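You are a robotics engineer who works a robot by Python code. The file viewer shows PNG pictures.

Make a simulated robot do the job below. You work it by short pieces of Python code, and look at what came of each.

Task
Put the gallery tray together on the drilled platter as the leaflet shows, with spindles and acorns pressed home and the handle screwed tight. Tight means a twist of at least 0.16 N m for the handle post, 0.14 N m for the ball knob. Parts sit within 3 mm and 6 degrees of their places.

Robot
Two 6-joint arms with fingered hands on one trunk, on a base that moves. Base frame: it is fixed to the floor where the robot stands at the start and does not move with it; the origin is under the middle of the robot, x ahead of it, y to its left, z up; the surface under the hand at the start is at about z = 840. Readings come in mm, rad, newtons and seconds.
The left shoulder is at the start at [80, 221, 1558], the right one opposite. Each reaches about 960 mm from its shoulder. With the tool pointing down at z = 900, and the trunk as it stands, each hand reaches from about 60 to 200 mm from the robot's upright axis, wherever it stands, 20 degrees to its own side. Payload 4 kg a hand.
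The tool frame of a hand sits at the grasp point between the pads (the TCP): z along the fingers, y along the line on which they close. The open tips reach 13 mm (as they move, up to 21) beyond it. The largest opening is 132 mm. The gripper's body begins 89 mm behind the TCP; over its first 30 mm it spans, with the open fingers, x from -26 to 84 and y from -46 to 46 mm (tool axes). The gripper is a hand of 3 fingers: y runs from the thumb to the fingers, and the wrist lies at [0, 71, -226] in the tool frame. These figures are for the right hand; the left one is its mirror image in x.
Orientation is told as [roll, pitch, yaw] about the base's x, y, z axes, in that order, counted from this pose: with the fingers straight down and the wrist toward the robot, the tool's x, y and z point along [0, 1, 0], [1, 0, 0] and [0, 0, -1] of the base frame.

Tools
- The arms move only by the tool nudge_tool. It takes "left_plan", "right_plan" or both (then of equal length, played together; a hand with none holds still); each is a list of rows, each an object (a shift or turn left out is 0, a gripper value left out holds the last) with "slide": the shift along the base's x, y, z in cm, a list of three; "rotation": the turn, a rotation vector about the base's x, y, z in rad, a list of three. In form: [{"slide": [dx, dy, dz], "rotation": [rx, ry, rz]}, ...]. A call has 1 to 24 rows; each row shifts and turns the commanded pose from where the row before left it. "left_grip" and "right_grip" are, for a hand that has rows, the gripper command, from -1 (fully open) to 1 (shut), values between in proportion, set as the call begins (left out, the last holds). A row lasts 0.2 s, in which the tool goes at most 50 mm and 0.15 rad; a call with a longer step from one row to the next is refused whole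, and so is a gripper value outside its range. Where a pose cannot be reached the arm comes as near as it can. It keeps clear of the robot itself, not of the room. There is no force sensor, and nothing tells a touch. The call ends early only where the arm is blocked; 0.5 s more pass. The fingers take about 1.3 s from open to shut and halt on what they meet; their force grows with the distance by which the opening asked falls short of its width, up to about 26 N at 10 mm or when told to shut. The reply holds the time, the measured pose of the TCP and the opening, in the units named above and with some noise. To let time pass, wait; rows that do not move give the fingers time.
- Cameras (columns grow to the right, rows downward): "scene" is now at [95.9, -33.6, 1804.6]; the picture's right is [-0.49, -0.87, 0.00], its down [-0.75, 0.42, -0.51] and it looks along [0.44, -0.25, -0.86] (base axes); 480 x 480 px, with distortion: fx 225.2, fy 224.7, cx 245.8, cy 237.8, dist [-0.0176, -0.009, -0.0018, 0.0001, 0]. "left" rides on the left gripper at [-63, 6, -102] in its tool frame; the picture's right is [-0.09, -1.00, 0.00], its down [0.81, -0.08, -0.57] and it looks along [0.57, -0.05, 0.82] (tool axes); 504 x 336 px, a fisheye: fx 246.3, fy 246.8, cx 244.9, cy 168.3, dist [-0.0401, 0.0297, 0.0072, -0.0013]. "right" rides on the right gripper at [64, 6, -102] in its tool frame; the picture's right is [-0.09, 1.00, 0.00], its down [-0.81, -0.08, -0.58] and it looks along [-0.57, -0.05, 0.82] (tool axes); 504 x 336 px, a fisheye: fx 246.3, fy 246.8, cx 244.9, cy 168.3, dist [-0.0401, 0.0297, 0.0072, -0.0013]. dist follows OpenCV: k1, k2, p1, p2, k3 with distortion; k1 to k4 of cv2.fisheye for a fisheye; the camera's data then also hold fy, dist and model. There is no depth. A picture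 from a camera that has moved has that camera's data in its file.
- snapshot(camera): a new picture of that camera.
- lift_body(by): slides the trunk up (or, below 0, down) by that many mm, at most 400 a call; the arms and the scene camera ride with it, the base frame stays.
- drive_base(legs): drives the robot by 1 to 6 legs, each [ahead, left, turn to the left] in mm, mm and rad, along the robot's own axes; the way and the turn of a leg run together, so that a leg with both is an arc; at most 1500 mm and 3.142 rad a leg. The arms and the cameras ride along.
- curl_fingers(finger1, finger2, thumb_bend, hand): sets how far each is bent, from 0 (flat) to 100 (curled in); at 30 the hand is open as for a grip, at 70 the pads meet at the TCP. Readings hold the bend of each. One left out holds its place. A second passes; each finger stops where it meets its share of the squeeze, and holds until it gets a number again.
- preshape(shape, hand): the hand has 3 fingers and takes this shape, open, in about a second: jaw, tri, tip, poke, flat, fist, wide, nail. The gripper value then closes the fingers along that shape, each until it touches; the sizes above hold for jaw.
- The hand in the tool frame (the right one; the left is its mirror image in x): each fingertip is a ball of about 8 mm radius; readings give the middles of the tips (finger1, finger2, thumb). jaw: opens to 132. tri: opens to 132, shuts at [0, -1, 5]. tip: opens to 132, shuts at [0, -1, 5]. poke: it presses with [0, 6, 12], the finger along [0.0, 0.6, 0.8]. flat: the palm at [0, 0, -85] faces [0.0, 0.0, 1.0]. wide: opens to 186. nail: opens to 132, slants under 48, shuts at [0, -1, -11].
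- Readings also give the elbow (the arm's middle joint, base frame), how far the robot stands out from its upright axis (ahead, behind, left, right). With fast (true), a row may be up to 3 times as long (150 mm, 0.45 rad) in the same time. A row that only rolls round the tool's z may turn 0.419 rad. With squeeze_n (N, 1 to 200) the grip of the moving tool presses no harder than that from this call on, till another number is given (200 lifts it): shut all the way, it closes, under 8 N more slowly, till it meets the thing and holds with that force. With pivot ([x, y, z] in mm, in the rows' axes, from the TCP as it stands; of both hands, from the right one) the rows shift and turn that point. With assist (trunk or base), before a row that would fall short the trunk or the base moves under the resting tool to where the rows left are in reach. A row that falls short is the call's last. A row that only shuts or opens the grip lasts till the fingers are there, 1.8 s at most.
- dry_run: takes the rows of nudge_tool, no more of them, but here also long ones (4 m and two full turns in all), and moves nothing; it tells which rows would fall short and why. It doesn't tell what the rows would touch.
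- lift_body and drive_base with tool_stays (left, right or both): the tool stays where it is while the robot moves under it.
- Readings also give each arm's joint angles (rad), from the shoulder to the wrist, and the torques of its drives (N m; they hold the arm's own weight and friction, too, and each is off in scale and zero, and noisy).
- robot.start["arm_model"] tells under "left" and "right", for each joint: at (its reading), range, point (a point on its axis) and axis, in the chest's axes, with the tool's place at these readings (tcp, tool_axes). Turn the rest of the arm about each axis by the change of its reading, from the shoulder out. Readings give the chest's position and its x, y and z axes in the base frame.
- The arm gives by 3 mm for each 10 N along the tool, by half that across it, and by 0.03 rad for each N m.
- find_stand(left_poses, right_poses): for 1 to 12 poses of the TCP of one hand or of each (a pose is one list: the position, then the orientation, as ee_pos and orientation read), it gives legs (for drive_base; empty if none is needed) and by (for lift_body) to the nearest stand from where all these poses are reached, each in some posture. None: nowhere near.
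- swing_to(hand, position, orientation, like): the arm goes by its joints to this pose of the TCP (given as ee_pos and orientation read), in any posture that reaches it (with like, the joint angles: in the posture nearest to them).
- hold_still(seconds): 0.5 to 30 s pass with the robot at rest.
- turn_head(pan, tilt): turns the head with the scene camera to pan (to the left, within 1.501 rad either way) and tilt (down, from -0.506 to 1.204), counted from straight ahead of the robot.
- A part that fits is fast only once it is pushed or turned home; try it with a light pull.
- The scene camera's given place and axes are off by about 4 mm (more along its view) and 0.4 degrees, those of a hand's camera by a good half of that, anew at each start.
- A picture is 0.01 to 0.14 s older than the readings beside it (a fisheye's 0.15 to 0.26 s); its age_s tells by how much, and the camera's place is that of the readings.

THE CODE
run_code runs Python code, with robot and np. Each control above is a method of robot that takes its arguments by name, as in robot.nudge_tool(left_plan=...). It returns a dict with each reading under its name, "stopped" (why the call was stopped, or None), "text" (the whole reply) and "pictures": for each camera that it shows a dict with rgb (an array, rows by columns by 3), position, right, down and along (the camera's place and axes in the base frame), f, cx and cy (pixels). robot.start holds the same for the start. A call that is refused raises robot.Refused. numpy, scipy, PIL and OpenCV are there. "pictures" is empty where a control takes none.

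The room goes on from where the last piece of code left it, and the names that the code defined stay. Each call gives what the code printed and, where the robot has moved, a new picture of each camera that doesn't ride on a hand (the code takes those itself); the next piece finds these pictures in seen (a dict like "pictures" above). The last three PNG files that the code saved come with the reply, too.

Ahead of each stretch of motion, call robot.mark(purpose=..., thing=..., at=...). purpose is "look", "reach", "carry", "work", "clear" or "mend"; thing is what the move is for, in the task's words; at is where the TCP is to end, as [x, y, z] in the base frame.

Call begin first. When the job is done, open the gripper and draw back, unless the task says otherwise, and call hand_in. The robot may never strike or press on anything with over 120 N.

Request:
begin()

```text
The code runs in /workdir/runs/start0.
time: 0.0
left_ee_pos: [600.3, 220.2, 941.4]
left_orientation: [0.0, -0.003, -0.001]
left_grip_width: 131.8
left_shape: jaw
left_bend: [30.0, 30.0, 30.0]
left_fingertips: [[-13.1, 74.2, 5.1], [12.0, 74.7, 5.2], [-0.1, -75.4, 4.3]]
left_joint angles: [0.0, 0.674, 0.0, 0.656, 0.0, -2.023, 0.0]
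left_joint torques: [-0.95, 15.05, 0.02, 3.67, 0.19, -0.89, 0.02]
left_elbow: [343.3, 218.7, 1288.9]
right_ee_pos: [599.9, -222.1, 943.5]
right_orientation: [-0.001, 0.002, 0.0]
right_grip_width: 131.8
right_shape: jaw
right_bend: [30.0, 30.0, 30.0]
right_fingertips: [[11.9, 74.5, 5.0], [-11.9, 73.7, 5.3], [-0.2, -74.7, 3.8]]
right_joint angles: [0.0, 0.677, 0.0, 0.651, 0.0, -2.023, 0.0]
right_joint torques: [-0.54, 20.21, -0.98, 6.18, -0.03, -0.57, 0.01]
right_elbow: [345.7, -222.6, 1288.7]
trunk travel left (down, up): [-811.0, 29.0]
robot x, y, heading: [-0.6, 0.0, -0.001]
stands out: [726.0, 290.0, 292.0, 293.0]
chest position: [5.0, 0.3, 1558.3]
chest axes: [[1.0, 0.0, -0.0036], [0.0, 1.0, 0.0], [0.0036, 0.0, 1.0]]
head pan, tilt: [-0.515, 1.031]
at 0 s; pictures: scene
```

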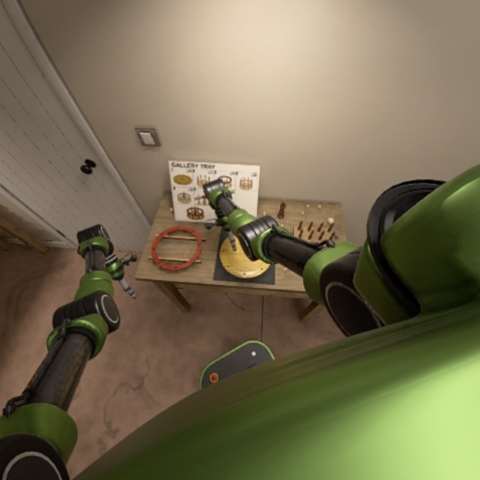

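```python
import numpy as np, cv2, json
from PIL import Image
print(robot.start.keys())
print(robot.start['arm_model'])
P={}
for c in ['scene','left','right']:
    r=robot.snapshot(camera=c)
    p=r['pictures'][c]; P[c]=p
    print(c,{k:v for k,v in p.items() if k!='rgb'})
def save(img,name,scale=1,box=None):
    im=Image.fromarray(img)
    if box: im=im.crop(box)
    im=im.resize((int(im.width*scale),int(im.height*scale)),Image.BICUBIC)
    im.save(name)
save(P['scene']['rgb'],'s.png',5,(125,145,365,305))
save(P['left']['rgb'],'l.png',2)
save(P['right']['rgb'],'r.png',2)
```

```text
dict_keys(['stopped', 'text', 'time', 'left_ee_pos', 'left_orientation', 'left_grip_width', 'left_shape', 'left_bend', 'left_fingertips', 'left_joint angles', 'left_joint torques', 'left_elbow', 'right_ee_pos', 'right_orientation', 'right_grip_width', 'right_shape', 'right_bend', 'right_fingertips', 'right_joint angles', 'right_joint torques', 'right_elbow', 'trunk travel left (down, up)', 'robot x, y, heading', 'stands out', 'chest position', 'chest axes', 'head pan, tilt', 'pictures', 'arm_model'])
{'left': {'at': [0.0, 0.67387, 0.0, 0.65624, 0.0, -2.02353, -0.0007], 'range': [[-1.8675, 1.8675], [-1.15192, 2.16421], [0.0, 0.0], [0.03491, 2.56563], [-2.86234, 2.86234], [-2.00713, 2.00713], [-3.00197, 3.00197]], 'point': [[74.0, 220.9, 104.0], [74.4, 220.9, 0.4], [144.9, 220.9, -87.3], [339.0, 220.9, -268.0], [436.5, 220.9, -330.6], [662.5, 220.9, -385.3], [618.0, 220.9, -439.3]], 'axis': [[-0.0036, 0.0, 1.0], [0.0001, -1.0, 0.0], [0.0, 0.0, 0.0], [0.0001, -1.0, 0.0], [-0.972, -0.0001, 0.235], [0.0, -1.0, 0.0], [0.6364, 0.0, 0.7713]], 'slides': [False, False, False, False, False, False, False], 'tcp': [593.7, 220.8, -611.5], 'tool_axes': [[0.0005, 1.0, -0.0004], [1.0, -0.0005, 0.0083], [0.0083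, -0.0004, -1.0]]}, 'right': {'at': [0.0, 0.67649, 0.0, 0.65136, 0.0, -2.02353, 0.0], 'range': [[-1.8675, 1.8675], [-1.15192, 2.16421], [0.0, 0.0], [0.03491, 2.56563], [-2.86234, 2.86234], [-2.00713, 2.00713], [-3.00197, 3.00197]], 'point': [[74.0, -220.8, 104.0], [74.4, -220.8, 0.4], [145.2, -220.8, -87.1], [339.7, -220.8, -267.3], [437.0, -220.8, -330.1], [663.0, -220.8, -385.3], [618.3, -220.8, -439.2]], 'axis': [[0.0036, 0.0, -1.0], [0.0, -1.0, 0.0], [0.0, 0.0, 0.0], [0.0, -1.0, 0.0], [0.9715, 0.0, -0.2371], [0.0, -1.0, 0.0001], [-0.6382, -0.0001, -0.7699]], 'slides': [False, False, False, False, False, False, False], 'tcp': [593.6, -220.8, -611.3], 'tool_axes': [[0.0, 1.0, -0.0001], [1.0, 0.0, 0.006], [0.006, -0.0001, -1.0]]}}
scene {'position': array([  95.9,  -33.6, 1804.6]), 'right': array([-0.4924, -0.8704,  0.0017]), 'down': array([-0.7488,  0.4225, -0.5107]), 'along': array([ 0.4438, -0.2528, -0.8597]), 'f': 225.2, 'cx': 245.8, 'cy': 237.8, 'fy': 224.7, 'dist': array([-0.0176, -0.009 , -0.0018,  0.0001,  0.    ]), 'model': 'radial', 'age_s': 0.125}
left {'position': array([ 606.6,  156.6, 1044. ]), 'right': array([-0.9958, -0.0912, -0.0019]), 'down': array([-0.0758,  0.8145,  0.5751]), 'along': array([-0.0509,  0.5728, -0.8181]), 'f': 246.3, 'cx': 244.9, 'cy': 168.3, 'fy': 246.8, 'dist': array([-0.0401,  0.0297,  0.0072, -0.0013]), 'model': 'fisheye', 'age_s': 0.211}
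right {'position': array([ 606.4, -157.6, 1045. ]), 'right': array([ 9.957e-01, -9.230e-02, -8.000e-04]), 'down': array([-0.0751, -0.8149,  0.5748]), 'along': array([-0.0537, -0.5722, -0.8184]), 'f': 246.3, 'cx': 244.9, 'cy': 168.3, 'fy': 246.8, 'dist': array([-0.0401,  0.0297,  0.0072, -0.0013]), 'model': 'fisheye', 'age_s': 0.185}
at 0 s; pictures: s.png, l.png, r.png
```

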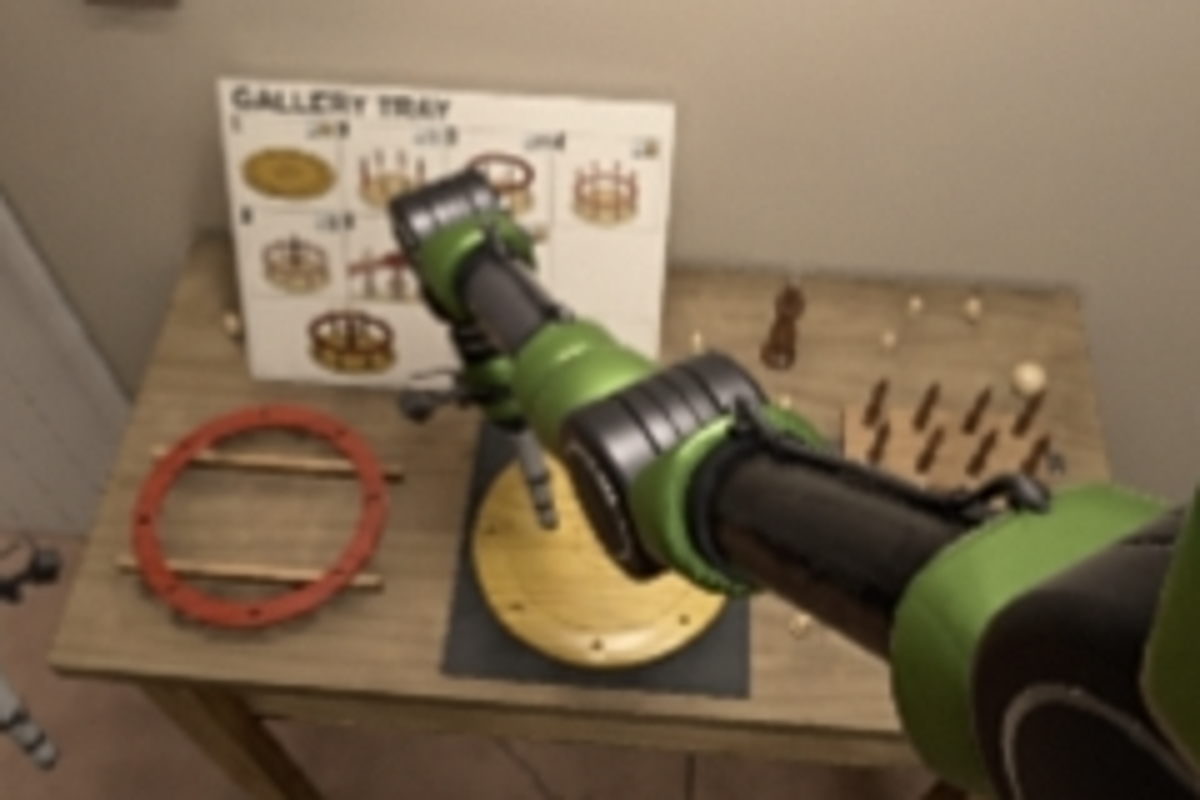

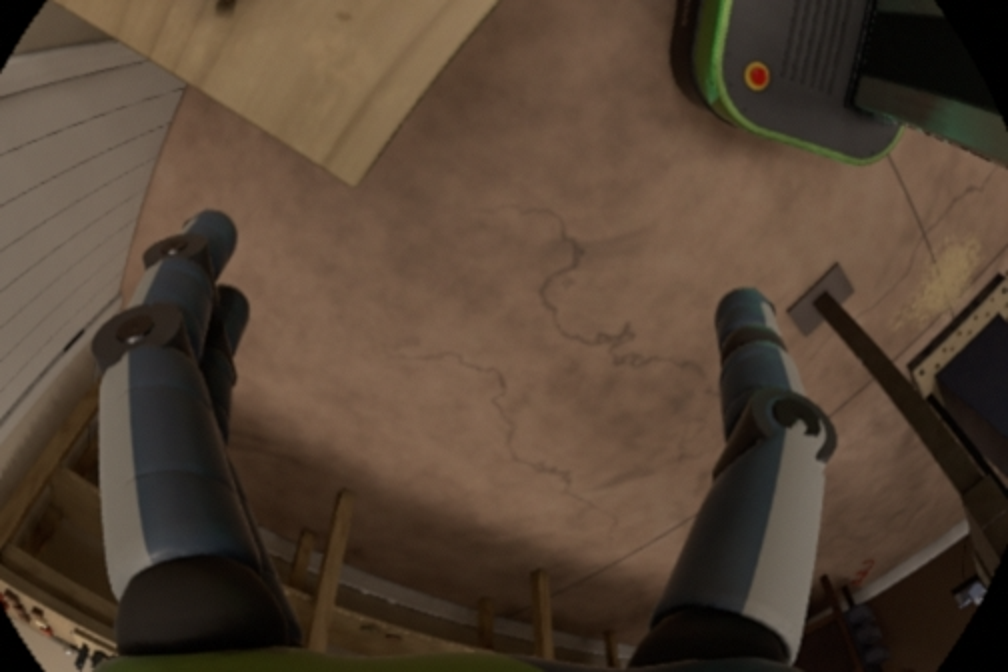

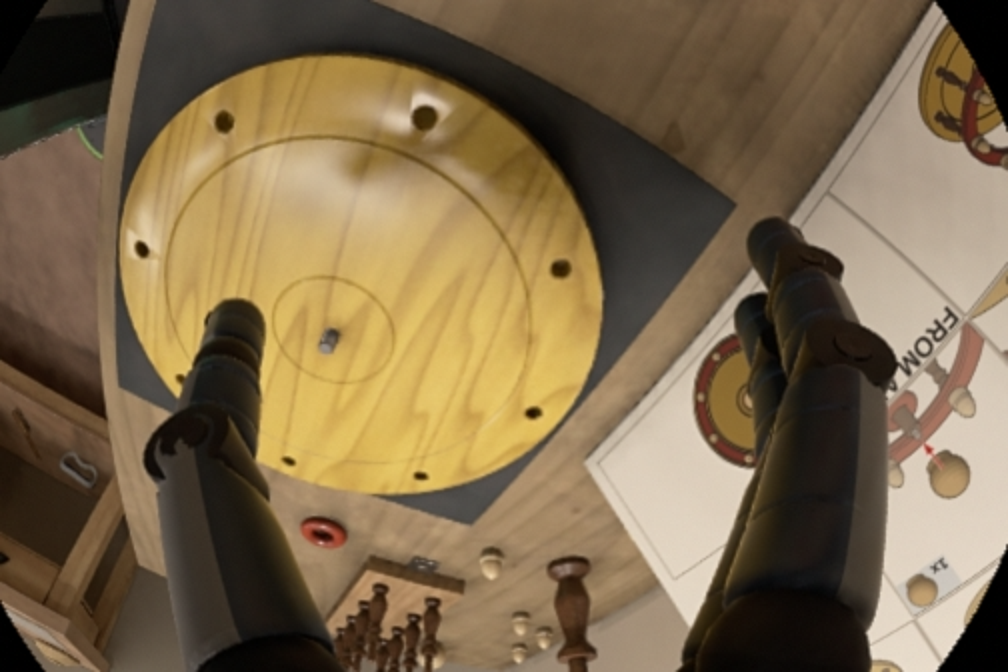

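```python
from scipy.spatial.transform import Rotation as Rot
def KD(p):
    return np.array([[p['f'],0,p['cx']],[0,p['fy'],p['cy']],[0,0,1.]]), np.array(p['dist'],float)
def camR(p):
    M=np.stack([p['right'],p['down'],p['along']],1).astype(float)
    u,s,vt=np.linalg.svd(M); return u@vt
def rays(p,uv):
    uv=np.array(uv,float).reshape(-1,1,2); K,D=KD(p)
    if p['model']=='fisheye':
        x=(uv[:,0,0]-p['cx'])/p['f']; y=(uv[:,0,1]-p['cy'])/p['fy']
        rd=np.hypot(x,y); th=rd.copy()
        for _ in range(20):
            t2=th*th
            f=th*(1+D[0]*t2+D[1]*t2**2+D[2]*t2**3+D[3]*t2**4)-rd
            df=1+3*D[0]*t2+5*D[1]*t2**2+7*D[2]*t2**3+9*D[3]*t2**4
            th-=f/df
        s=np.where(rd>1e-9,np.sin(th)/np.maximum(rd,1e-9),1)
        d=np.stack([x*s,y*s,np.cos(th)],1)
    else:
        n=cv2.undistortPointsIter(uv,K,D,None,None,(3,50,1e-9)).reshape(-1,2)
        d=np.c_[n,np.ones(len(n))]; d/=np.linalg.norm(d,axis=1)[:,None]
    return d@camR(p).T
def proj(p,X):
    X=np.array(X,float).reshape(-1,3); c=(X-p['position'])@camR(p); D=np.array(p['dist'],float)
    if p['model']=='fisheye':
        r=np.hypot(c[:,0],c[:,1]); th=np.arctan2(r,c[:,2]); t2=th*th
        rd=th*(1+D[0]*t2+D[1]*t2**2+D[2]*t2**3+D[3]*t2**4)
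        s=rd/np.maximum(r,1e-9); x=c[:,0]*s; y=c[:,1]*s
    else:
        x0=c[:,0]/c[:,2]; y0=c[:,1]/c[:,2]; r2=x0*x0+y0*y0
        k=1+D[0]*r2+D[1]*r2**2+D[4]*r2**3
        x=x0*k+2*D[2]*x0*y0+D[3]*(r2+2*x0*x0); y=y0*k+D[2]*(r2+2*y0*y0)+2*D[3]*x0*y0
    return np.stack([x*p['f']+p['cx'],y*p['fy']+p['cy']],1)
def onz(p,uv,z):
    d=rays(p,uv); t=(z-p['position'][2])/d[:,2]; return p['position']+d*t[:,None]
np.set_printoptions(precision=1,suppress=True,linewidth=150)
def s5(pts): return (np.array(pts,float)+0.5)/5-0.5+[125,145]
ps=P['scene']
print('table',onz(ps,s5([[52,665],[195,235],[1080,290],[890,735]]),840))
print('mat',onz(ps,s5([[443,673],[749,697],[480,420]]),840))
print('leaflet bottom',onz(ps,s5([[252,378],[440,390]]),840))
print('ring',onz(ps,s5([[132,520],[388,505],[268,405],[250,628]]),860))
print('acorns etc',onz(ps,s5([[232,325],[698,342],[888,340],[915,305],[972,310],[1028,380],[797,625],[785,403],[778,360]]),848))
def l2(pts): return (np.array(pts,float)+0.5)/2-0.5
pr=P['right']
print('holes',onz(pr,l2([[224,121],[424,118],[560,268],[533,412],[421,476],[289,461],[181,379],[141,249],[328,345]]),858))
print('mat',onz(pr,l2([[736,204],[472,524],[119,385]]),840))
print('others',onz(pr,l2([[323,533],[491,565],[568,570],[585,462]]),842))
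print('corner left cam',onz(P['left'],l2([[355,185]]),840))
def topview(p,z,x0,x1,y0,y1,res=1.0,ang=0,org=(0,0)):
    # picture: up = +x', left = +y'
    xs=np.arange(x1,x0,-res); ys=np.arange(y1,y0,-res)
    XX,YY=np.meshgrid(xs,ys,indexing='ij')
    c,s=np.cos(ang),np.sin(ang)
    W=np.stack([org[0]+c*XX-s*YY,org[1]+s*XX+c*YY,np.full_like(XX,z)],-1).reshape(-1,3)
    uv=proj(p,W).astype(np.float32).reshape(len(xs),len(ys),2)
    return cv2.remap(p['rgb'],uv[...,0],uv[...,1],cv2.INTER_CUBIC)
save(topview(ps,845,350,950,-500,500,0.8,-0.515),'t1.png')
save(topview(pr,845,350,950,-500,500,0.8,-0.515),'t2.png')
```

```text
table [[ 657.   223.5  840. ]
 [1089.7  -60.6  840. ]
 [ 533.4 -883.9  840. ]
 [ 232.7 -398.4  840. ]]
mat [[ 476.9  -82.7  840. ]
 [ 322.7 -310.   840. ]
 [ 704.7 -232.1  840. ]]
leaflet bottom [[ 869.   -47.4  840. ]
 [ 758.5 -212.4  840. ]]
ring [[ 752.6  111.   860. ]
 [ 648.  -108.3  860. ]
 [ 813.4  -49.5  860. ]
 [ 592.8   51.7  860. ]]
acorns etc [[ 938.9  -53.   848. ]
 [ 674.9 -474.8  848. ]
 [ 578.1 -651.8  848. ]
 [ 601.9 -705.9  848. ]
 [ 566.1 -755.5  848. ]
 [ 464.6 -747.6  848. ]
 [ 356.6 -383.3  848. ]
 [ 565.  -511.2  848. ]
 [ 613.7 -535.4  848. ]]
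holes [[ 494.9 -170.2  858. ]
 [ 578.5 -185.8  858. ]
 [ 627.2 -255.2  858. ]
 [ 612.1 -338.2  858. ]
 [ 542.8 -386.8  858. ]
 [ 459.2 -371.4  858. ]
 [ 410.4 -301.6  858. ]
 [ 424.7 -218.7  858. ]
 [ 514.6 -285.8  858. ]]
mat [[ 716.4 -234.8  840. ]
 [ 563.6 -469.5  840. ]
 [ 326.6 -318.1  840. ]]
others [[ 439.5 -480.7  842. ]
 [ 572.  -533.5  842. ]
 [ 637.8 -553.   842. ]
 [ 644.6 -402.5  842. ]]
corner left cam [[660.5 223.8 840. ]]
at 0 s; pictures: t1.png, t2.png
```

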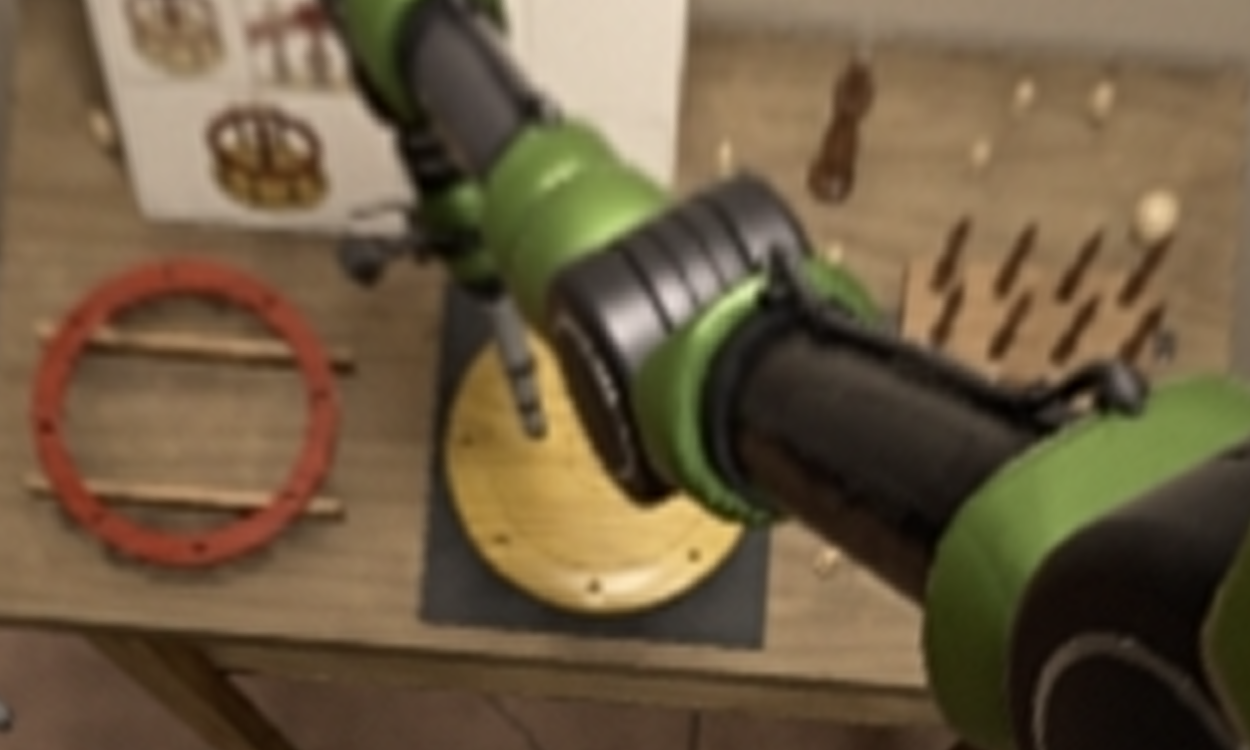

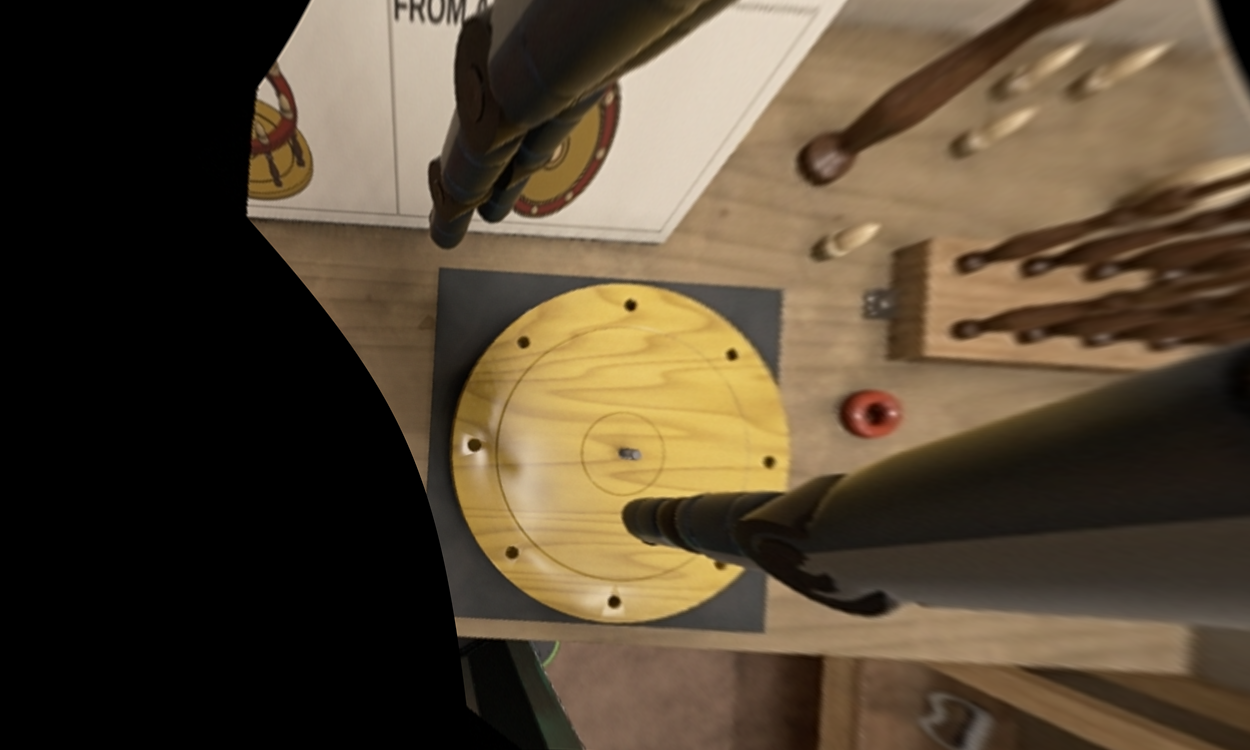

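```python
AM=robot.start['arm_model']
R0=np.array([[0,1,0],[1,0,0],[0,0,-1.]]).T
def ori2R(o): return Rot.from_euler('xyz',o).as_matrix()@R0
def R2ori(R): return Rot.from_matrix(R@R0.T).as_euler('xyz')
def rodr(a,t):
    K=np.array([[0,-a[2],a[1]],[a[2],0,-a[0]],[-a[1],a[0],0]]); return np.eye(3)+np.sin(t)*K+(1-np.cos(t))*K@K
IDX=[0,1,3,4,5,6]
MOD={}
for h in AM:
    m=AM[h]; ax=np.array(m['axis'],float)
    for i in IDX: ax[i]/=np.linalg.norm(ax[i])
    T=np.array(m['tool_axes']).T; u,s,vt=np.linalg.svd(T)
    MOD[h]=dict(at=np.array(m['at']),rg=np.array(m['range']),pt=np.array(m['point']),ax=ax,tcp=np.array(m['tcp']),T=u@vt)
def fk(h,q,full=False):
    m=MOD[h]; R=np.eye(3); t=np.zeros(3); pts=[]; axs=[]
    for i in IDX:
        p=R@m['pt'][i]+t; a=R@m['ax'][i]; pts.append(p); axs.append(a)
        Ri=rodr(a,q[i]-m['at'][i]); R=Ri@R; t=Ri@(t-p)+p
    P_=R@m['tcp']+t; R_=R@m['T']
    return (P_,R_,np.array(pts),np.array(axs)) if full else (P_,R_)
def ik(h,p,R,q0,it=60):
    m=MOD[h]; q=np.array(q0,float)
    for _ in range(it):
        P_,R_,pts,axs=fk(h,q,True)
        e=np.r_[(p-P_)/300,Rot.from_matrix(R@R_.T).as_rotvec()]
        if np.linalg.norm(e)<1e-4: break
        J=np.r_[np.cross(axs,P_-pts).T/300,axs.T]
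        dq=np.linalg.solve(J.T@J+1e-4*np.eye(6),J.T@e)
        n=np.abs(dq).max()
        if n>0.3: dq*=0.3/n
        q[IDX]+=dq
    marg=np.min(np.minimum(q-m['rg'][:,0],m['rg'][:,1]-q)[IDX])
    return q,np.linalg.norm(e),marg
np.set_printoptions(precision=2)
for cz in [1558,1450,1350]:
  print('chest z',cz)
  for x in [350,450,550,650,750]:
    for y in [-50,-220,-400]:
        q=np.array([0,.677,0,.651,0,-2.02,0]); s=''
        for yaw in np.arange(0,3.2,0.1):
            q,e,mg=ik('right',np.array([x-5,y,900-cz]),ori2R([0,0,yaw]),q)
            s+= ('x' if e>1e-3 else '-' if mg<0 else '.' if mg<0.15 else 'O')
        q=np.array([0,.677,0,.651,0,-2.02,0]); s2=''
        for yaw in np.arange(0,-3.2,-0.1):
            q,e,mg=ik('right',np.array([x-5,y,900-cz]),ori2R([0,0,yaw]),q)
            s2+= ('x' if e>1e-3 else '-' if mg<0 else '.' if mg<0.15 else 'O')
        print(x,y,s2[::-1],'|',s)
```

```text
chest z 1558
350 -50 -------OOOOOOOOOOOOOOOOOO...---- | ---------------....OOOOOOOOOOOOO
350 -220 -.OOOOOOOOOOOOOOOOO...---------- | ----------...OOOOOOOOOOOOOOOOO.-
350 -400 OOOOOOOOOOOOO....--------------- | ----...OOOOOOOOOOOOOOOOO.-------
450 -50 -----.OOOOOOOOOOOOOOOOOOO...---- | ------------....OOOOOOOOOOOOOOOO
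450 -220 -.OOOOOOOOOOOOOOOOOO...--------- | ---------...OOOOOOOOOOOOOOOOOO.-
450 -400 OOOOOOOOOOOOOOOO....------------ | ---....OOOOOOOOOOOOOOOOOOO.-----
550 -50 ----.OOOOOOOOOOOOOOOOOOOOOOOOOOO | OOOOOOOOOOOOOOOOOOOOOOOOOOOOOOOO
550 -220 -.OOOOOOOOOOOOOOOOOOOO.......... | ..........OOOOOOOOOOOOOOOOOOOO.-
550 -400 OOOOOOOOOOOOOOOOOOOOOOOOOOOOOOOO | OOOOOOOOOOOOOOOOOOOOOOOOOO.-----
650 -50 ---------------xxxxxxxxxxxxxxxxx | xxxxxxxxxxxxxxxxxxxxxx.---------
650 -220 -.OOOOOOOOOOOOOOxxxxxxxxxxxxxxxx | xxxxxxxxxxxxxxxxOOOOOOOOOOOOOO.-
650 -400 OOOOOOOOOxxxxxxxxxxxxxxxxxxxxxxx | xxxxxxxxxxxxxxxxx---------------
750 -50 xxxxxxxxxxxxxxxxxxxxxxxxxxxxxxxx | xxxxxxxxxxxxxxxxxxxxxxxxxxxxxxxx
750 -220 xxxxxxxxxxxxxxxxxxxxxxxxxxxxxxxx | xxxxxxxxxxxxxxxxxxxxxxxxxxxxxxxx
750 -400 xxxxxxxxxxxxxxxxxxxxxxxxxxxxxxxx | xxxxxxxxxxxxxxxxxxxxxxxxxxxxxxxx
chest z 1450
350 -50 -------.OOOOOOOOOOOOO..--------- | --------------------...OOOOOOOOO
350 -220 -.OOOOOOOOOOOOO..--------------- | ---------------..OOOOOOOOOOOOO.-
350 -400 OOOOOOOOO...-------------------- | ---------..OOOOOOOOOOOOO.-------
450 -50 ------.OOOOOOOOOOOOO...--------- | ------------------...OOOOOOOOOOO
450 -220 -.OOOOOOOOOOOOO...-------------- | --------------...OOOOOOOOOOOOO.-
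450 -400 OOOOOOOOOOO...------------------ | ---------...OOOOOOOOOOOOO.------
550 -50 -----.OOOOOOOOOOOOOOO...-------- | ---------------...OOOOOOOOOOOOOO
550 -220 -.OOOOOOOOOOOOOOO..------------- | -------------..OOOOOOOOOOOOOOO.-
550 -400 OOOOOOOOOOOOOO...--------------- | --------...OOOOOOOOOOOOOOO.-----
650 -50 -------------------------.xxxxxx | xxxxxxxxxxxx.-------------------
650 -220 -.OOOOOOOOOOOOOOOOOO............ | ............OOOOOOOOOOOOOOOOOO.-
650 -400 -------------------xxxxxxxxxxxxx | xxxxxxxOOOOOOOOOOOOOOOOOOOO.----
750 -50 ----------xxxxxxxxxxxxxxxxxxxxxx | xxxxxxxxxxxxxxxxxxxxxxxxxxxOOOOO
750 -220 -----------xxxxxxxxxxxxxxxxxxxxx | xxxxxxxxxxxxxxxxxxxxxOOOOOOOOO.-
750 -400 OOOOOxxxxxxxxxxxxxxxxxxxxxxxxxxx | xxxxxxxxxxxxxxxxxxxxxx.---------
chest z 1350
350 -50 -------.OOOOOOOOO..------------- | ------------------------..OOOOOO
350 -220 -.........O..------------------- | -------------------..O.........-
350 -400 OOOOO...------------------------ | ------------...OOOOOOOO..-------
450 -50 ------.OOOOOOOOO...------------- | ----------------------..OOOOOOOO
450 -220 -..OOOOOOOOO..------------------ | ------------------..OOOOOOOOO..-
450 -400 OOOOOOOO..---------------------- | -------------..OOOOOOOOOO.------
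550 -50 -----.OOOOOOOOOOO...------------ | -------------------...OOOOOOOOOO
550 -220 -..OOOOOOOOOO...---------------- | ----------------...OOOOOOOOOO..-
550 -400 OOOOOOOOOO...------------------- | ------------...OOOOOOOOOO..-----
650 -50 ----..OOOOOOOOOOOOO...---------- | ----------------...OOOOOOOOOOOOO
650 -220 -..OOOOOOOOOOOO...-------------- | --------------...OOOOOOOOOOOO..-
650 -400 OOOOOOOOOOOOO...---------------- | ----------...OOOOOOOOOOOOO..----
750 -50 ----.OOOOOOOOOOOOxxxxxxxxxxxxxxx | xxxxxxxxxxxxxxxxxxxxOOOOOOOOOOOO
750 -220 -..OOOOOOOOOOOOOOxxxxxxxxxxxxxxx | xxxxxxxxxxxxxxxOOOOOOOOOOOOOO..-
750 -400 OOOOOOOOOOOxxxxxxxxxxxxxxxxxxxxx | xxxxxxxxxxxxxxxOOOOOOOOOOOO.----
at 0 s; pictures: none, as the robot has not moved
```

```python
A=-0.575
def Rz(a): return Rot.from_rotvec([0,0,a]).as_matrix()
def Rx(a): return Rot.from_rotvec([a,0,0]).as_matrix()
def Ry(a): return Rot.from_rotvec([0,a,0]).as_matrix()
RA=Rz(A)
def toT(p): return np.array(p,float)@RA
def toB(p): return np.array(p,float)@RA.T
print('base front',onz(ps,[[238,345],[215,362],[258,341],[274,355],[201,380]],250))
print(toT(onz(ps,s5([[52,665],[195,235],[1080,290],[890,735]]),840)))
print(toT(onz(ps,s5([[220,78],[675,102]]),1100)))
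QR=np.array([0,0.6,0,1.0,-0.8,-1.6,1.2])
def yawmap(h,prob,cz,sgn=1):
    s=''; q=None
    for yaw in np.arange(1.0,3.3,0.1):
        if q is None:
            q=np.array([0,.677,0,.9,0,-2.02,0])
            for yy in np.arange(0,1.0,0.2): q,e,mg=ik(h,np.array([500,MOD[h]['tcp'][1],-550]),ori2R([0,0,sgn*yy]),q)
        q2,e,mg=ik(h,np.array([prob[0]-5,prob[1],prob[2]-cz]),ori2R([0,0,sgn*yaw]),q)
        if e<1e-3: q=q2
        s+= ('x' if e>1e-3 else '-' if mg<0 else '.' if mg<0.15 else 'O')
    return s
tg={'holeN':(477,48,920),'holeNup':(477,48,1010),'holeL':(587,158,920),'holeLup':(587,158,1010),'holeF':(697,48,920),'holeR':(587,-62,920),'rack1':(680,-190,935),'rack1up':(680,-190,1020),'rack2':(720,-350,935),'farac':(889,-300,855),'nearac':(508,-128,855)}
for st,cz in [((80,60),1450),((80,120),1450),((120,60),1450),((120,60),1400),((80,120),1400)]:
    print(st,cz,'   yaw 1.0 ...')
    for k,v in tg.items(): print('  %8s'%k,yawmap('right',np.array(v)-[st[0],st[1],0],cz))
```

```text
base front [[ 238.21  -60.85  250.  ]
 [ 223.17  106.57  250.  ]
 [ 196.28 -182.29  250.  ]
 [  78.91 -226.85  250.  ]
 [ 177.95  219.78  250.  ]]
[[ 429.82  544.9   840.  ]
 [ 947.47  541.75  840.  ]
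 [ 928.3  -451.69  840.  ]
 [ 411.9  -207.8   840.  ]]
[[ 909.18  426.85 1100.  ]
 [ 902.37    8.8  1100.  ]]
(80, 60) 1450    yaw 1.0 ...
     holeN -----------..OOOOOOOOOO
   holeNup --------------...OOOOOO
     holeL --------...OOOOOOOOOOOO
   holeLup ------------...OOOOOOOO
     holeF --.....OOOOOOOOOOOOOOOO
     holeR ------...OOOOOOOOOOOOO.
     rack1 --...OOOOOOOOOOOOOO.---
   rack1up -----...OOOOOOOOOO..---
     rack2 OOOOOOOOOOOOOOOO..-----
     farac xxxxxxxxxxxxxxxxxxxxxxx
    nearac ----..OOOOOOOOOOOOOOO.-
(80, 120) 1450    yaw 1.0 ...
     holeN ----------..OOOOOOOOOOO
   holeNup -------------..OOOOOOOO
     holeL --------...OOOOOOOOOOOO
   holeLup ------------..OOOOOOOOO
     holeF ---....OOOOOOOOOOOOOOO.
     holeR -----...OOOOOOOOOOOO..-
     rack1 -...OOOOOOOOOOOOOO.----
   rack1up ----...OOOOOOOOOO..----
     rack2 OOOOOOOOOOOOOOO..------
     farac xxxxxxxxxxxxxxxxxxxxxxx
    nearac --..OOOOOOOOOOOOOOO.---
(120, 60) 1450    yaw 1.0 ...
     holeN ------------..OOOOOOOOO
   holeNup ---------------...OOOOO
     holeL ----------..OOOOOOOOOOO
   holeLup -------------...OOOOOOO
     holeF -----....OOOOOOOOOOOOOO
     holeR -------...OOOOOOOOOOOO.
     rack1 ---...OOOOOOOOOOOOO.---
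   rack1up ------...OOOOOOOOO..---
     rack2 .OOOOOOOOOOOOOOO.------
     farac xxxxxxxxxxxxxxxxxxxxxxx
    nearac ----...OOOOOOOOOOOOOO.-
(120, 60) 1400    yaw 1.0 ...
     holeN -------------...OOOOOOO
   holeNup -----------------...OOO
     holeL ------------..OOOOOOOOO
   holeLup ---------------...OOOOO
     holeF --------...OOOOOOOOOOOO
     holeR ---------..OOOOOOOOOOO.
     rack1 -----...OOOOOOOOOOO.---
   rack1up --------...OOOOOOO..---
     rack2 ...OOOOOOOOOOOOO.------
     farac xxxxxxxxxxxxxxOOOO.----
    nearac ------..OOOOOOOOOOOOO.-
(80, 120) 1400    yaw 1.0 ...
     holeN -----------...OOOOOOOOO
   holeNup ---------------...OOOOO
     holeL ----------...OOOOOOOOOO
   holeLup -------------...OOOOOOO
     holeF ------...OOOOOOOOOOOOO.
     holeR -------..OOOOOOOOOOO..-
     rack1 ---...OOOOOOOOOOO..----
   rack1up ------...OOOOOOOO..----
     rack2 OOOOOOOOOOOOOOO..------
     farac xxxxxxxxxxxxxxxxxxxxxxx
    nearac ----..OOOOOOOOOOOOO.---
at 0 s; pictures: none, as the robot has not moved
```

```python
import pickle, time
LAST={'r':robot.start}
def upd(r): LAST['r']=r; return r
def meas(h,r=None):
    r=r or LAST['r']
    return toT(r[h+'_ee_pos']), RA.T@ori2R(r[h+'_orientation'])
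def chest(r=None):
    r=r or LAST['r']
    C=np.array(r['chest axes']).T; u,s,vt=np.linalg.svd(C)
    return toT(r['chest position']), RA.T@(u@vt)
CMD={h:meas(h) for h in ['left','right']}
def RT(yaw,tilt=None):
    R=Rz(yaw)@R0
    if tilt is not None: R=Rot.from_rotvec(tilt).as_matrix()@R
    return R
def ikT(h,p,R,q0=None,ch=None):
    cp,cR=ch or chest()
    if q0 is None: q0=LAST['r'][h+'_joint angles']
    return ik(h,cR.T@(np.array(p,float)-cp),cR.T@R,q0)
def fkT(h,q,ch=None):
    cp,cR=ch or chest(); p,R=fk(h,q); return cp+cR@p, cR@R
def rows_from(h,poses):
    p0,R0_=CMD[h]; rows=[]
    for p,R in poses:
        rows.append({'slide':[float(v) for v in toB(p-p0)/10],'rotation':[float(v) for v in toB(Rot.from_matrix(R@R0_.T).as_rotvec())]})
        p0,R0_=p,R
    return rows
def check(h,poses,verbose=False):
    q=np.array(LAST['r'][h+'_joint angles']); worst=9; we=0
    for p,R in poses:
        q,e,mg=ikT(h,p,R,q); worst=min(worst,mg); we=max(we,e)
        if verbose: print(p,q,round(e,4),round(mg,2))
    return round(worst,3),round(we,4),q
def camT(p):
    q=dict(p)
    for k in ['position','right','down','along']: q[k]=toT(p[k])
    return q
CAM0={}
for h in ['left','right']:
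    p,R=meas(h); c=camT(P[h]); CAM0[h]=(R.T@(c['position']-p),R.T@camR(c)); print(h,CAM0[h])
def vcam(h,p,R,cal=None):
    t,Rc=(cal or CAM0)[h]; c={k:v for k,v in P[h].items() if k!='rgb'}; M=R@Rc
    c.update(position=p+R@t,right=M[:,0],down=M[:,1],along=M[:,2]); return c
leaf=np.array([[755,433,840],[760,22,840],[905,427,1100],[902,9,1100],[830,225,970]])
for pos,yaw,tl in [((600,200,1030),1.6,0.45),((620,200,1040),1.6,0.5),((620,210,1060),1.65,0.4)]:
    R=RT(yaw,[0,-tl,0]); q,e,mg=ikT('right',pos,R); c=vcam('right',np.array(pos,float),R)
    print(pos,q,e,mg,c['position']); print(proj(c,leaf).T)
```

```text
left (array([ -63.59,    6.67, -102.58]), array([[-0.09,  0.81,  0.57],
       [-1.  , -0.07, -0.05],
       [-0.  , -0.58,  0.82]]))
right (array([  64.4 ,    6.3 , -101.58]), array([[-0.09, -0.82, -0.57],
       [ 1.  , -0.08, -0.05],
       [-0.  , -0.57,  0.82]]))
(600, 200, 1030) [-0.35  0.38  0.    1.33 -0.81 -1.97 -0.74] 2.1250295768763616e-06 0.037711770493678465 [ 497.69  204.41 1093.39]
[[389.02 135.97 385.89 144.6  269.82]
 [102.17 115.84 279.   292.55 205.26]]
(620, 200, 1040) [-0.33  0.4   0.    1.31 -0.84 -1.94 -0.73] 4.23598429469359e-06 0.07054138127638798 [ 514.65  204.41 1098.19]
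[[391.63 131.52 388.64 140.79 269.4 ]
 [ 82.02  95.54 264.41 278.31 185.4 ]]
(620, 210, 1060) [-0.32  0.46  0.    1.3  -0.82 -1.99 -0.87] 1.6793020583322515e-05 0.018149299965616095 [ 520.86  211.18 1128.37]
[[379.   129.73 376.62 124.73 256.59]
 [ 94.35  97.61 274.66 278.22 189.45]]
at 0 s; pictures: none, as the robot has not moved
```

```python
def ease(n):
    t=np.arange(1,n+1)/n
    a=min(0.3,2.5/n)
    if n<=2: return t
    v=1/(1-a)
    return np.where(t<a,v*t*t/(2*a),np.where(t>1-a,1-v*(1-t)**2/(2*a),v*(t-a/2)))
def send(L=None,R=None,lg=None,rg=None,**kw):
    a={}
    if L is not None: a['left_plan']=rows_from('left',L)
    if R is not None: a['right_plan']=rows_from('right',R)
    if lg is not None: a['left_grip']=lg
    if rg is not None: a['right_grip']=rg
    r=robot.nudge_tool(**a,**kw); upd(r)
    if L is not None: CMD['left']=L[-1]
    if R is not None: CMD['right']=R[-1]
    if r['stopped']: print('STOPPED',r['stopped']); print(r['text'])
    return r
def err(h):
    p,R=meas(h); return p-CMD[h][0], Rot.from_matrix(R@CMD[h][1].T).as_rotvec()
def stat(h):
    r=LAST['r']; e=err(h)
    print(h,'t',r['time'],'pos',meas(h)[0],'err',e[0],(e[1]*1000).round(0),'w',r[h+'_grip_width'],'q',np.array(r[h+'_joint angles']),'chest',r['chest position'][2])
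def jpath(h,p,R,n,qseed=None):
    q0=np.array(LAST['r'][h+'_joint angles']); q1,e,mg=ikT(h,p,R,q0 if qseed is None else qseed); assert e<1e-3,(e,mg)
    p0,R0_=fkT(h,q0); dp=CMD[h][0]-p0; dR=Rot.from_matrix(CMD[h][1]@R0_.T).as_rotvec()
    out=[]
    for s in ease(n):
        pp,RR=fkT(h,q0+(q1-q0)*s); out.append((pp+dp*(1-s),Rot.from_rotvec(dR*(1-s)).as_matrix()@RR))
    out[-1]=(np.array(p,float),R)
    return out,q1,mg
pR=np.array([620,205,1040.]); RR=RT(1.65,[0,-0.55,0])
pL=toT([450,300,1060]); RL=RT(-2.2-A)
n=20
PR,q1,mg=jpath('right',pR,RR,n); print(q1,mg)
PL,q2,mg=jpath('left',pL,RL,n,np.array([0,0.5,0,1.2,-0.6,-1.4,1.9])); print(q2,mg)
for a,b in zip(PL,PR): print(a[0],b[0])
rl,rr=rows_from('left',PL),rows_from('right',PR)
print(max(np.linalg.norm(r['rotation']) for r in rl),max(np.linalg.norm(r['rotation']) for r in rr))
print(robot.dry_run(left_plan=rl,right_plan=rr)['text'])
```

```text
[-0.36  0.39  0.    1.31 -0.9  -1.9  -0.73] 0.10679333299669369
[ 0.07 -0.1   0.    2.09 -0.52 -1.51  3.92] -0.9200602188983105
[382.03 516.96 940.73] [624.66 140.7  943.61]
[375.25 533.44 940.11] [625.93 143.24 944.08]
[362.1  557.01 942.98] [627.79 147.3  945.28]
[345.33 577.46 950.23] [629.54 151.63 947.15]
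[326.08 592.55 960.58] [631.05 155.99 949.62]
[305.07 601.76 972.71] [632.3  160.35 952.69]
[283.19 605.   985.28] [633.27 164.69 956.35]
[261.43 602.58 997.14] [633.95 168.99 960.59]
[ 240.82  595.19 1007.37] [634.32 173.22 965.4 ]
[ 222.37  583.85 1015.38] [634.37 177.35 970.78]
[ 206.96  569.77 1020.99] [634.08 181.35 976.7 ]
[ 195.29  554.3  1024.39] [633.46 185.2  983.16]
[ 187.8   538.78 1026.17] [632.5  188.87 990.15]
[ 184.64  524.47 1027.24] [631.18 192.32 997.65]
[ 185.65  512.41 1028.75] [ 629.5   195.54 1005.67]
[ 190.31  503.38 1031.99] [ 627.46  198.49 1014.17]
[ 197.81  497.8  1038.25] [ 625.07  201.15 1023.16]
[ 206.6   495.81 1048.1 ] [ 622.45  203.37 1032.13]
[ 212.5   496.12 1056.69] [ 620.63  204.61 1038.01]
[ 214.49  496.48 1060.  ] [ 620.  205. 1040.]
0.2534690052808489 0.07324646574265026
left hand would fall short: row 15, 16, 17, 18, 19, 20 (row 15: joint 6 at its end (1 is at the shoulder); short by 4.0 mm and 0.07 rad; another posture of the arm reaches the last pose; with assist the robot looks for a place from which the rows are in reach)
left fingertips at the last pose, as now bent (base frame): [[395.0, 248.0, 1057.0], [415.0, 234.0, 1057.0], [492.0, 361.0, 1059.0]]
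right fingertips at the last pose, as now bent (base frame): [[659.0, -96.0, 1027.0], [677.0, -106.0, 1040.0], [596.0, -231.0, 1040.0]]
at 0 s; pictures: scene
```

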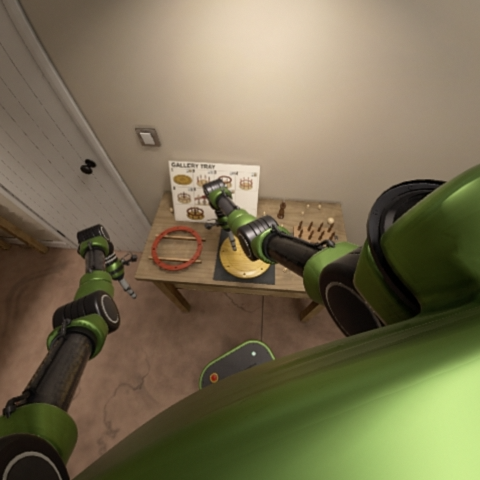

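```python
PL,q2,mg=jpath('left',pL,RL,n,np.array([0,0,0,2.0,-0.5,-1.5,-2.3])); print(q2,mg)
print(np.array([a[0] for a in PL]).T)
rl=rows_from('left',PL)
mx=max(np.linalg.norm(r['rotation']) for r in rl); print(mx)
d=robot.dry_run(left_plan=rl,right_plan=rr); print(d['text'])
if mx<0.15 and 'short' not in d['text'].replace('no row would fall short','').replace('No row would fall short',''):
    robot.mark(purpose='look',thing='leaflet',at=list(toB(pR)))
    send(L=PL,R=PR); stat('left'); stat('right')
```

```text
[ 0.07 -0.1   0.    2.09 -0.52 -1.51 -2.36] 0.4805573783994106
[[ 385.61  389.95  395.4   399.07  400.5   399.6   396.33  390.71  382.79  372.67  360.48  346.37  330.52  313.1   294.3   274.3   253.27  232.49
   219.02  214.49]
 [ 511.51  512.02  512.1   511.26  509.58  507.21  504.32  501.11  497.8   494.63  491.79  489.5   487.94  487.22  487.44  488.64  490.77  493.6
   495.72  496.48]
 [ 940.66  938.96  937.76  938.25  940.29  943.61  947.99  953.22  959.17  965.74  972.89  980.65  989.09  998.37 1008.64 1020.13 1033.08 1046.96
  1056.62 1060.  ]]
0.13804313894727588
every row is in reach
left fingertips at the last pose, as now bent (base frame): [[395.0, 248.0, 1057.0], [414.0, 234.0, 1057.0], [492.0, 361.0, 1059.0]]
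right fingertips at the last pose, as now bent (base frame): [[659.0, -96.0, 1027.0], [677.0, -106.0, 1040.0], [596.0, -231.0, 1040.0]]
left t 5.2 pos [ 211.92  495.66 1062.4 ] err [-2.56 -0.83  2.4 ] [-2.  1. -0.] w 131.8 q [ 0.07 -0.11  0.    2.11 -0.52 -1.52 -2.37] chest 1558.9
right t 5.2 pos [ 617.82  204.35 1041.6 ] err [-2.18 -0.65  1.6 ] [ 5.  3. -2.] w 131.8 q [-0.36  0.37  0.    1.34 -0.89 -1.91 -0.74] chest 1558.9
at 5 s; pictures: scene
```

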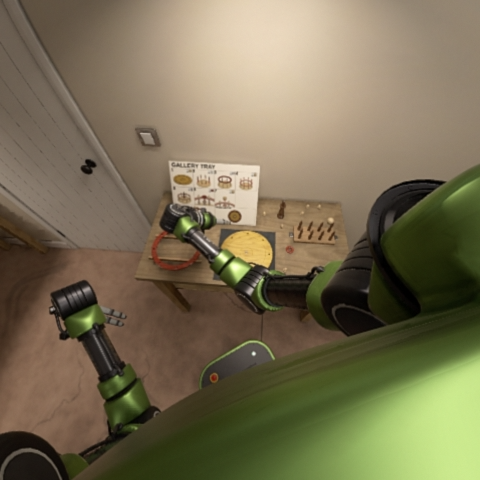

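```python
SHOTS={}
def snap(cam,name=None,n=4):
    ims=[];poss=[];Rs=[];tp=[];tR=[];qs=[]
    for i in range(n):
        r=robot.snapshot(camera=cam); upd(r); p=camT(r['pictures'][cam])
        ims.append(p['rgb'].astype(np.float32)); poss.append(p['position']); Rs.append(camR(p))
        if cam!='scene':
            a,b=meas(cam,r); tp.append(a); tR.append(b); qs.append(r[cam+'_joint angles'])
    M=Rot.from_matrix(np.array(Rs)).mean().as_matrix()
    p=dict(p); p['rgbf']=np.mean(ims,0); p['rgb']=np.clip(p['rgbf']+0.5,0,255).astype(np.uint8)
    p.update(position=np.mean(poss,0),right=M[:,0],down=M[:,1],along=M[:,2],cam=cam,pos_sd=np.std(poss,0))
    if cam!='scene':
        p['tp']=np.mean(tp,0); p['tR']=Rot.from_matrix(np.array(tR)).mean().as_matrix(); p['tp_sd']=np.std(tp,0); p['q']=np.mean(qs,0); p['cmd']=CMD[cam]
    if name: SHOTS[name]=p
    return p
def persp(p,target,fov_mm,W=1200,H=800,up=(0,0,1)):
    z=np.array(target,float)-p['position']; d=np.linalg.norm(z); z/=d
    x=np.cross(z,up); x/=np.linalg.norm(x); y=np.cross(z,x)
    u,v=np.meshgrid((np.arange(W)-W/2)*fov_mm/W,(np.arange(H)-H/2)*fov_mm/W)
    X=np.array(target)+u[...,None]*x+v[...,None]*y
    uv=proj(p,X.reshape(-1,3)).astype(np.float32).reshape(H,W,2)
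    return cv2.remap(p['rgb'],uv[...,0],uv[...,1],cv2.INTER_LANCZOS4)
t0=LAST['r']['time']
a=snap('right','leaf',6); print(a['pos_sd'],a['tp_sd'],LAST['r']['time']-t0)
s=snap('scene','scene1',6)
save(a['rgb'][::-1,::-1],'r.png',3,(80,0,420,290))
save(topview(s,848,400,980,-480,570,0.75),'t1.png')
```

```text
Traceback (most recent call last):
  File "code8", line 25, in <module>
    a=snap('right','leaf',6); print(a['pos_sd'],a['tp_sd'],LAST['r']['time']-t0)
  File "code8", line 9, in snap
    a,b=meas(cam,r); tp.append(a); tR.append(b); qs.append(r[cam+'_joint angles'])
        ~~~~^^^^^^^
  File "code5", line 7, in meas
    return toT(r[h+'_ee_pos']), RA.T@ori2R(r[h+'_orientation'])
               ~^^^^^^^^^^^^^
KeyError: 'right_ee_pos'
at 5 s; pictures: none, as the robot has not moved
```

```python
r=robot.snapshot(camera='right'); print(r.keys(), r['text'])
r=robot.dry_run(right_plan=[{'slide':[0,0,0]}]); print(r.keys())
```

```text
dict_keys(['stopped', 'text', 'taken', 'pictures']) taken
dict_keys(['stopped', 'text', 'every row is in reach', 'right fingertips at the last pose, as now bent (base frame)', 'pictures'])
at 5 s; pictures: scene
```

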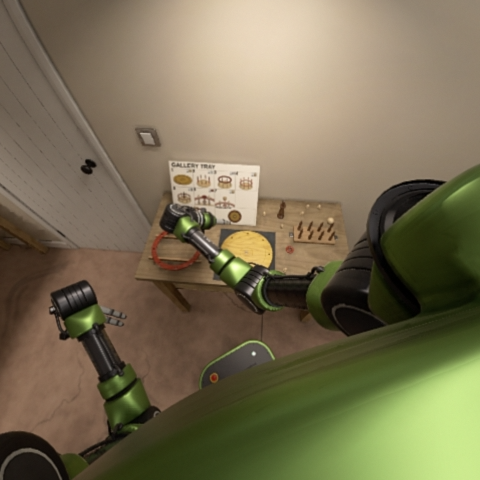

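```python
upd(robot.hold_still(seconds=0.5))
def snap(cam,name=None,n=4):
    ims=[];poss=[];Rs=[]
    for i in range(n):
        r=robot.snapshot(camera=cam); p=camT(r['pictures'][cam])
        ims.append(p['rgb'].astype(np.float32)); poss.append(p['position']); Rs.append(camR(p))
    M=Rot.from_matrix(np.array(Rs)).mean().as_matrix()
    p=dict(p); p['rgbf']=np.mean(ims,0); p['rgb']=np.clip(p['rgbf']+0.5,0,255).astype(np.uint8)
    p.update(position=np.mean(poss,0),right=M[:,0],down=M[:,1],along=M[:,2],cam=cam,pos_sd=np.std(poss,0),im_sd=float(np.std(ims,0).mean()))
    if cam!='scene':
        p['tp'],p['tR']=meas(cam); p['q']=np.array(LAST['r'][cam+'_joint angles']); p['cmd']=CMD[cam]
    if name: SHOTS[name]=p
    return p
a=snap('right','leaf',6); print(a['pos_sd'],a['im_sd'],a['tR'].T@(a['position']-a['tp']))
s=snap('scene','scene1',6); print(s['pos_sd'],s['im_sd'])
save(a['rgb'][::-1,::-1],'r.png',3.5,(80,20,420,290))
save(topview(s,848,400,980,-480,570,0.75),'t1.png')
```

```text
[0. 0. 0.] 6.964633941650391 [  63.93    5.46 -100.78]
[0. 0. 0.] 0.6666233539581299
at 6 s; pictures: scene, r.png, t1.png
```

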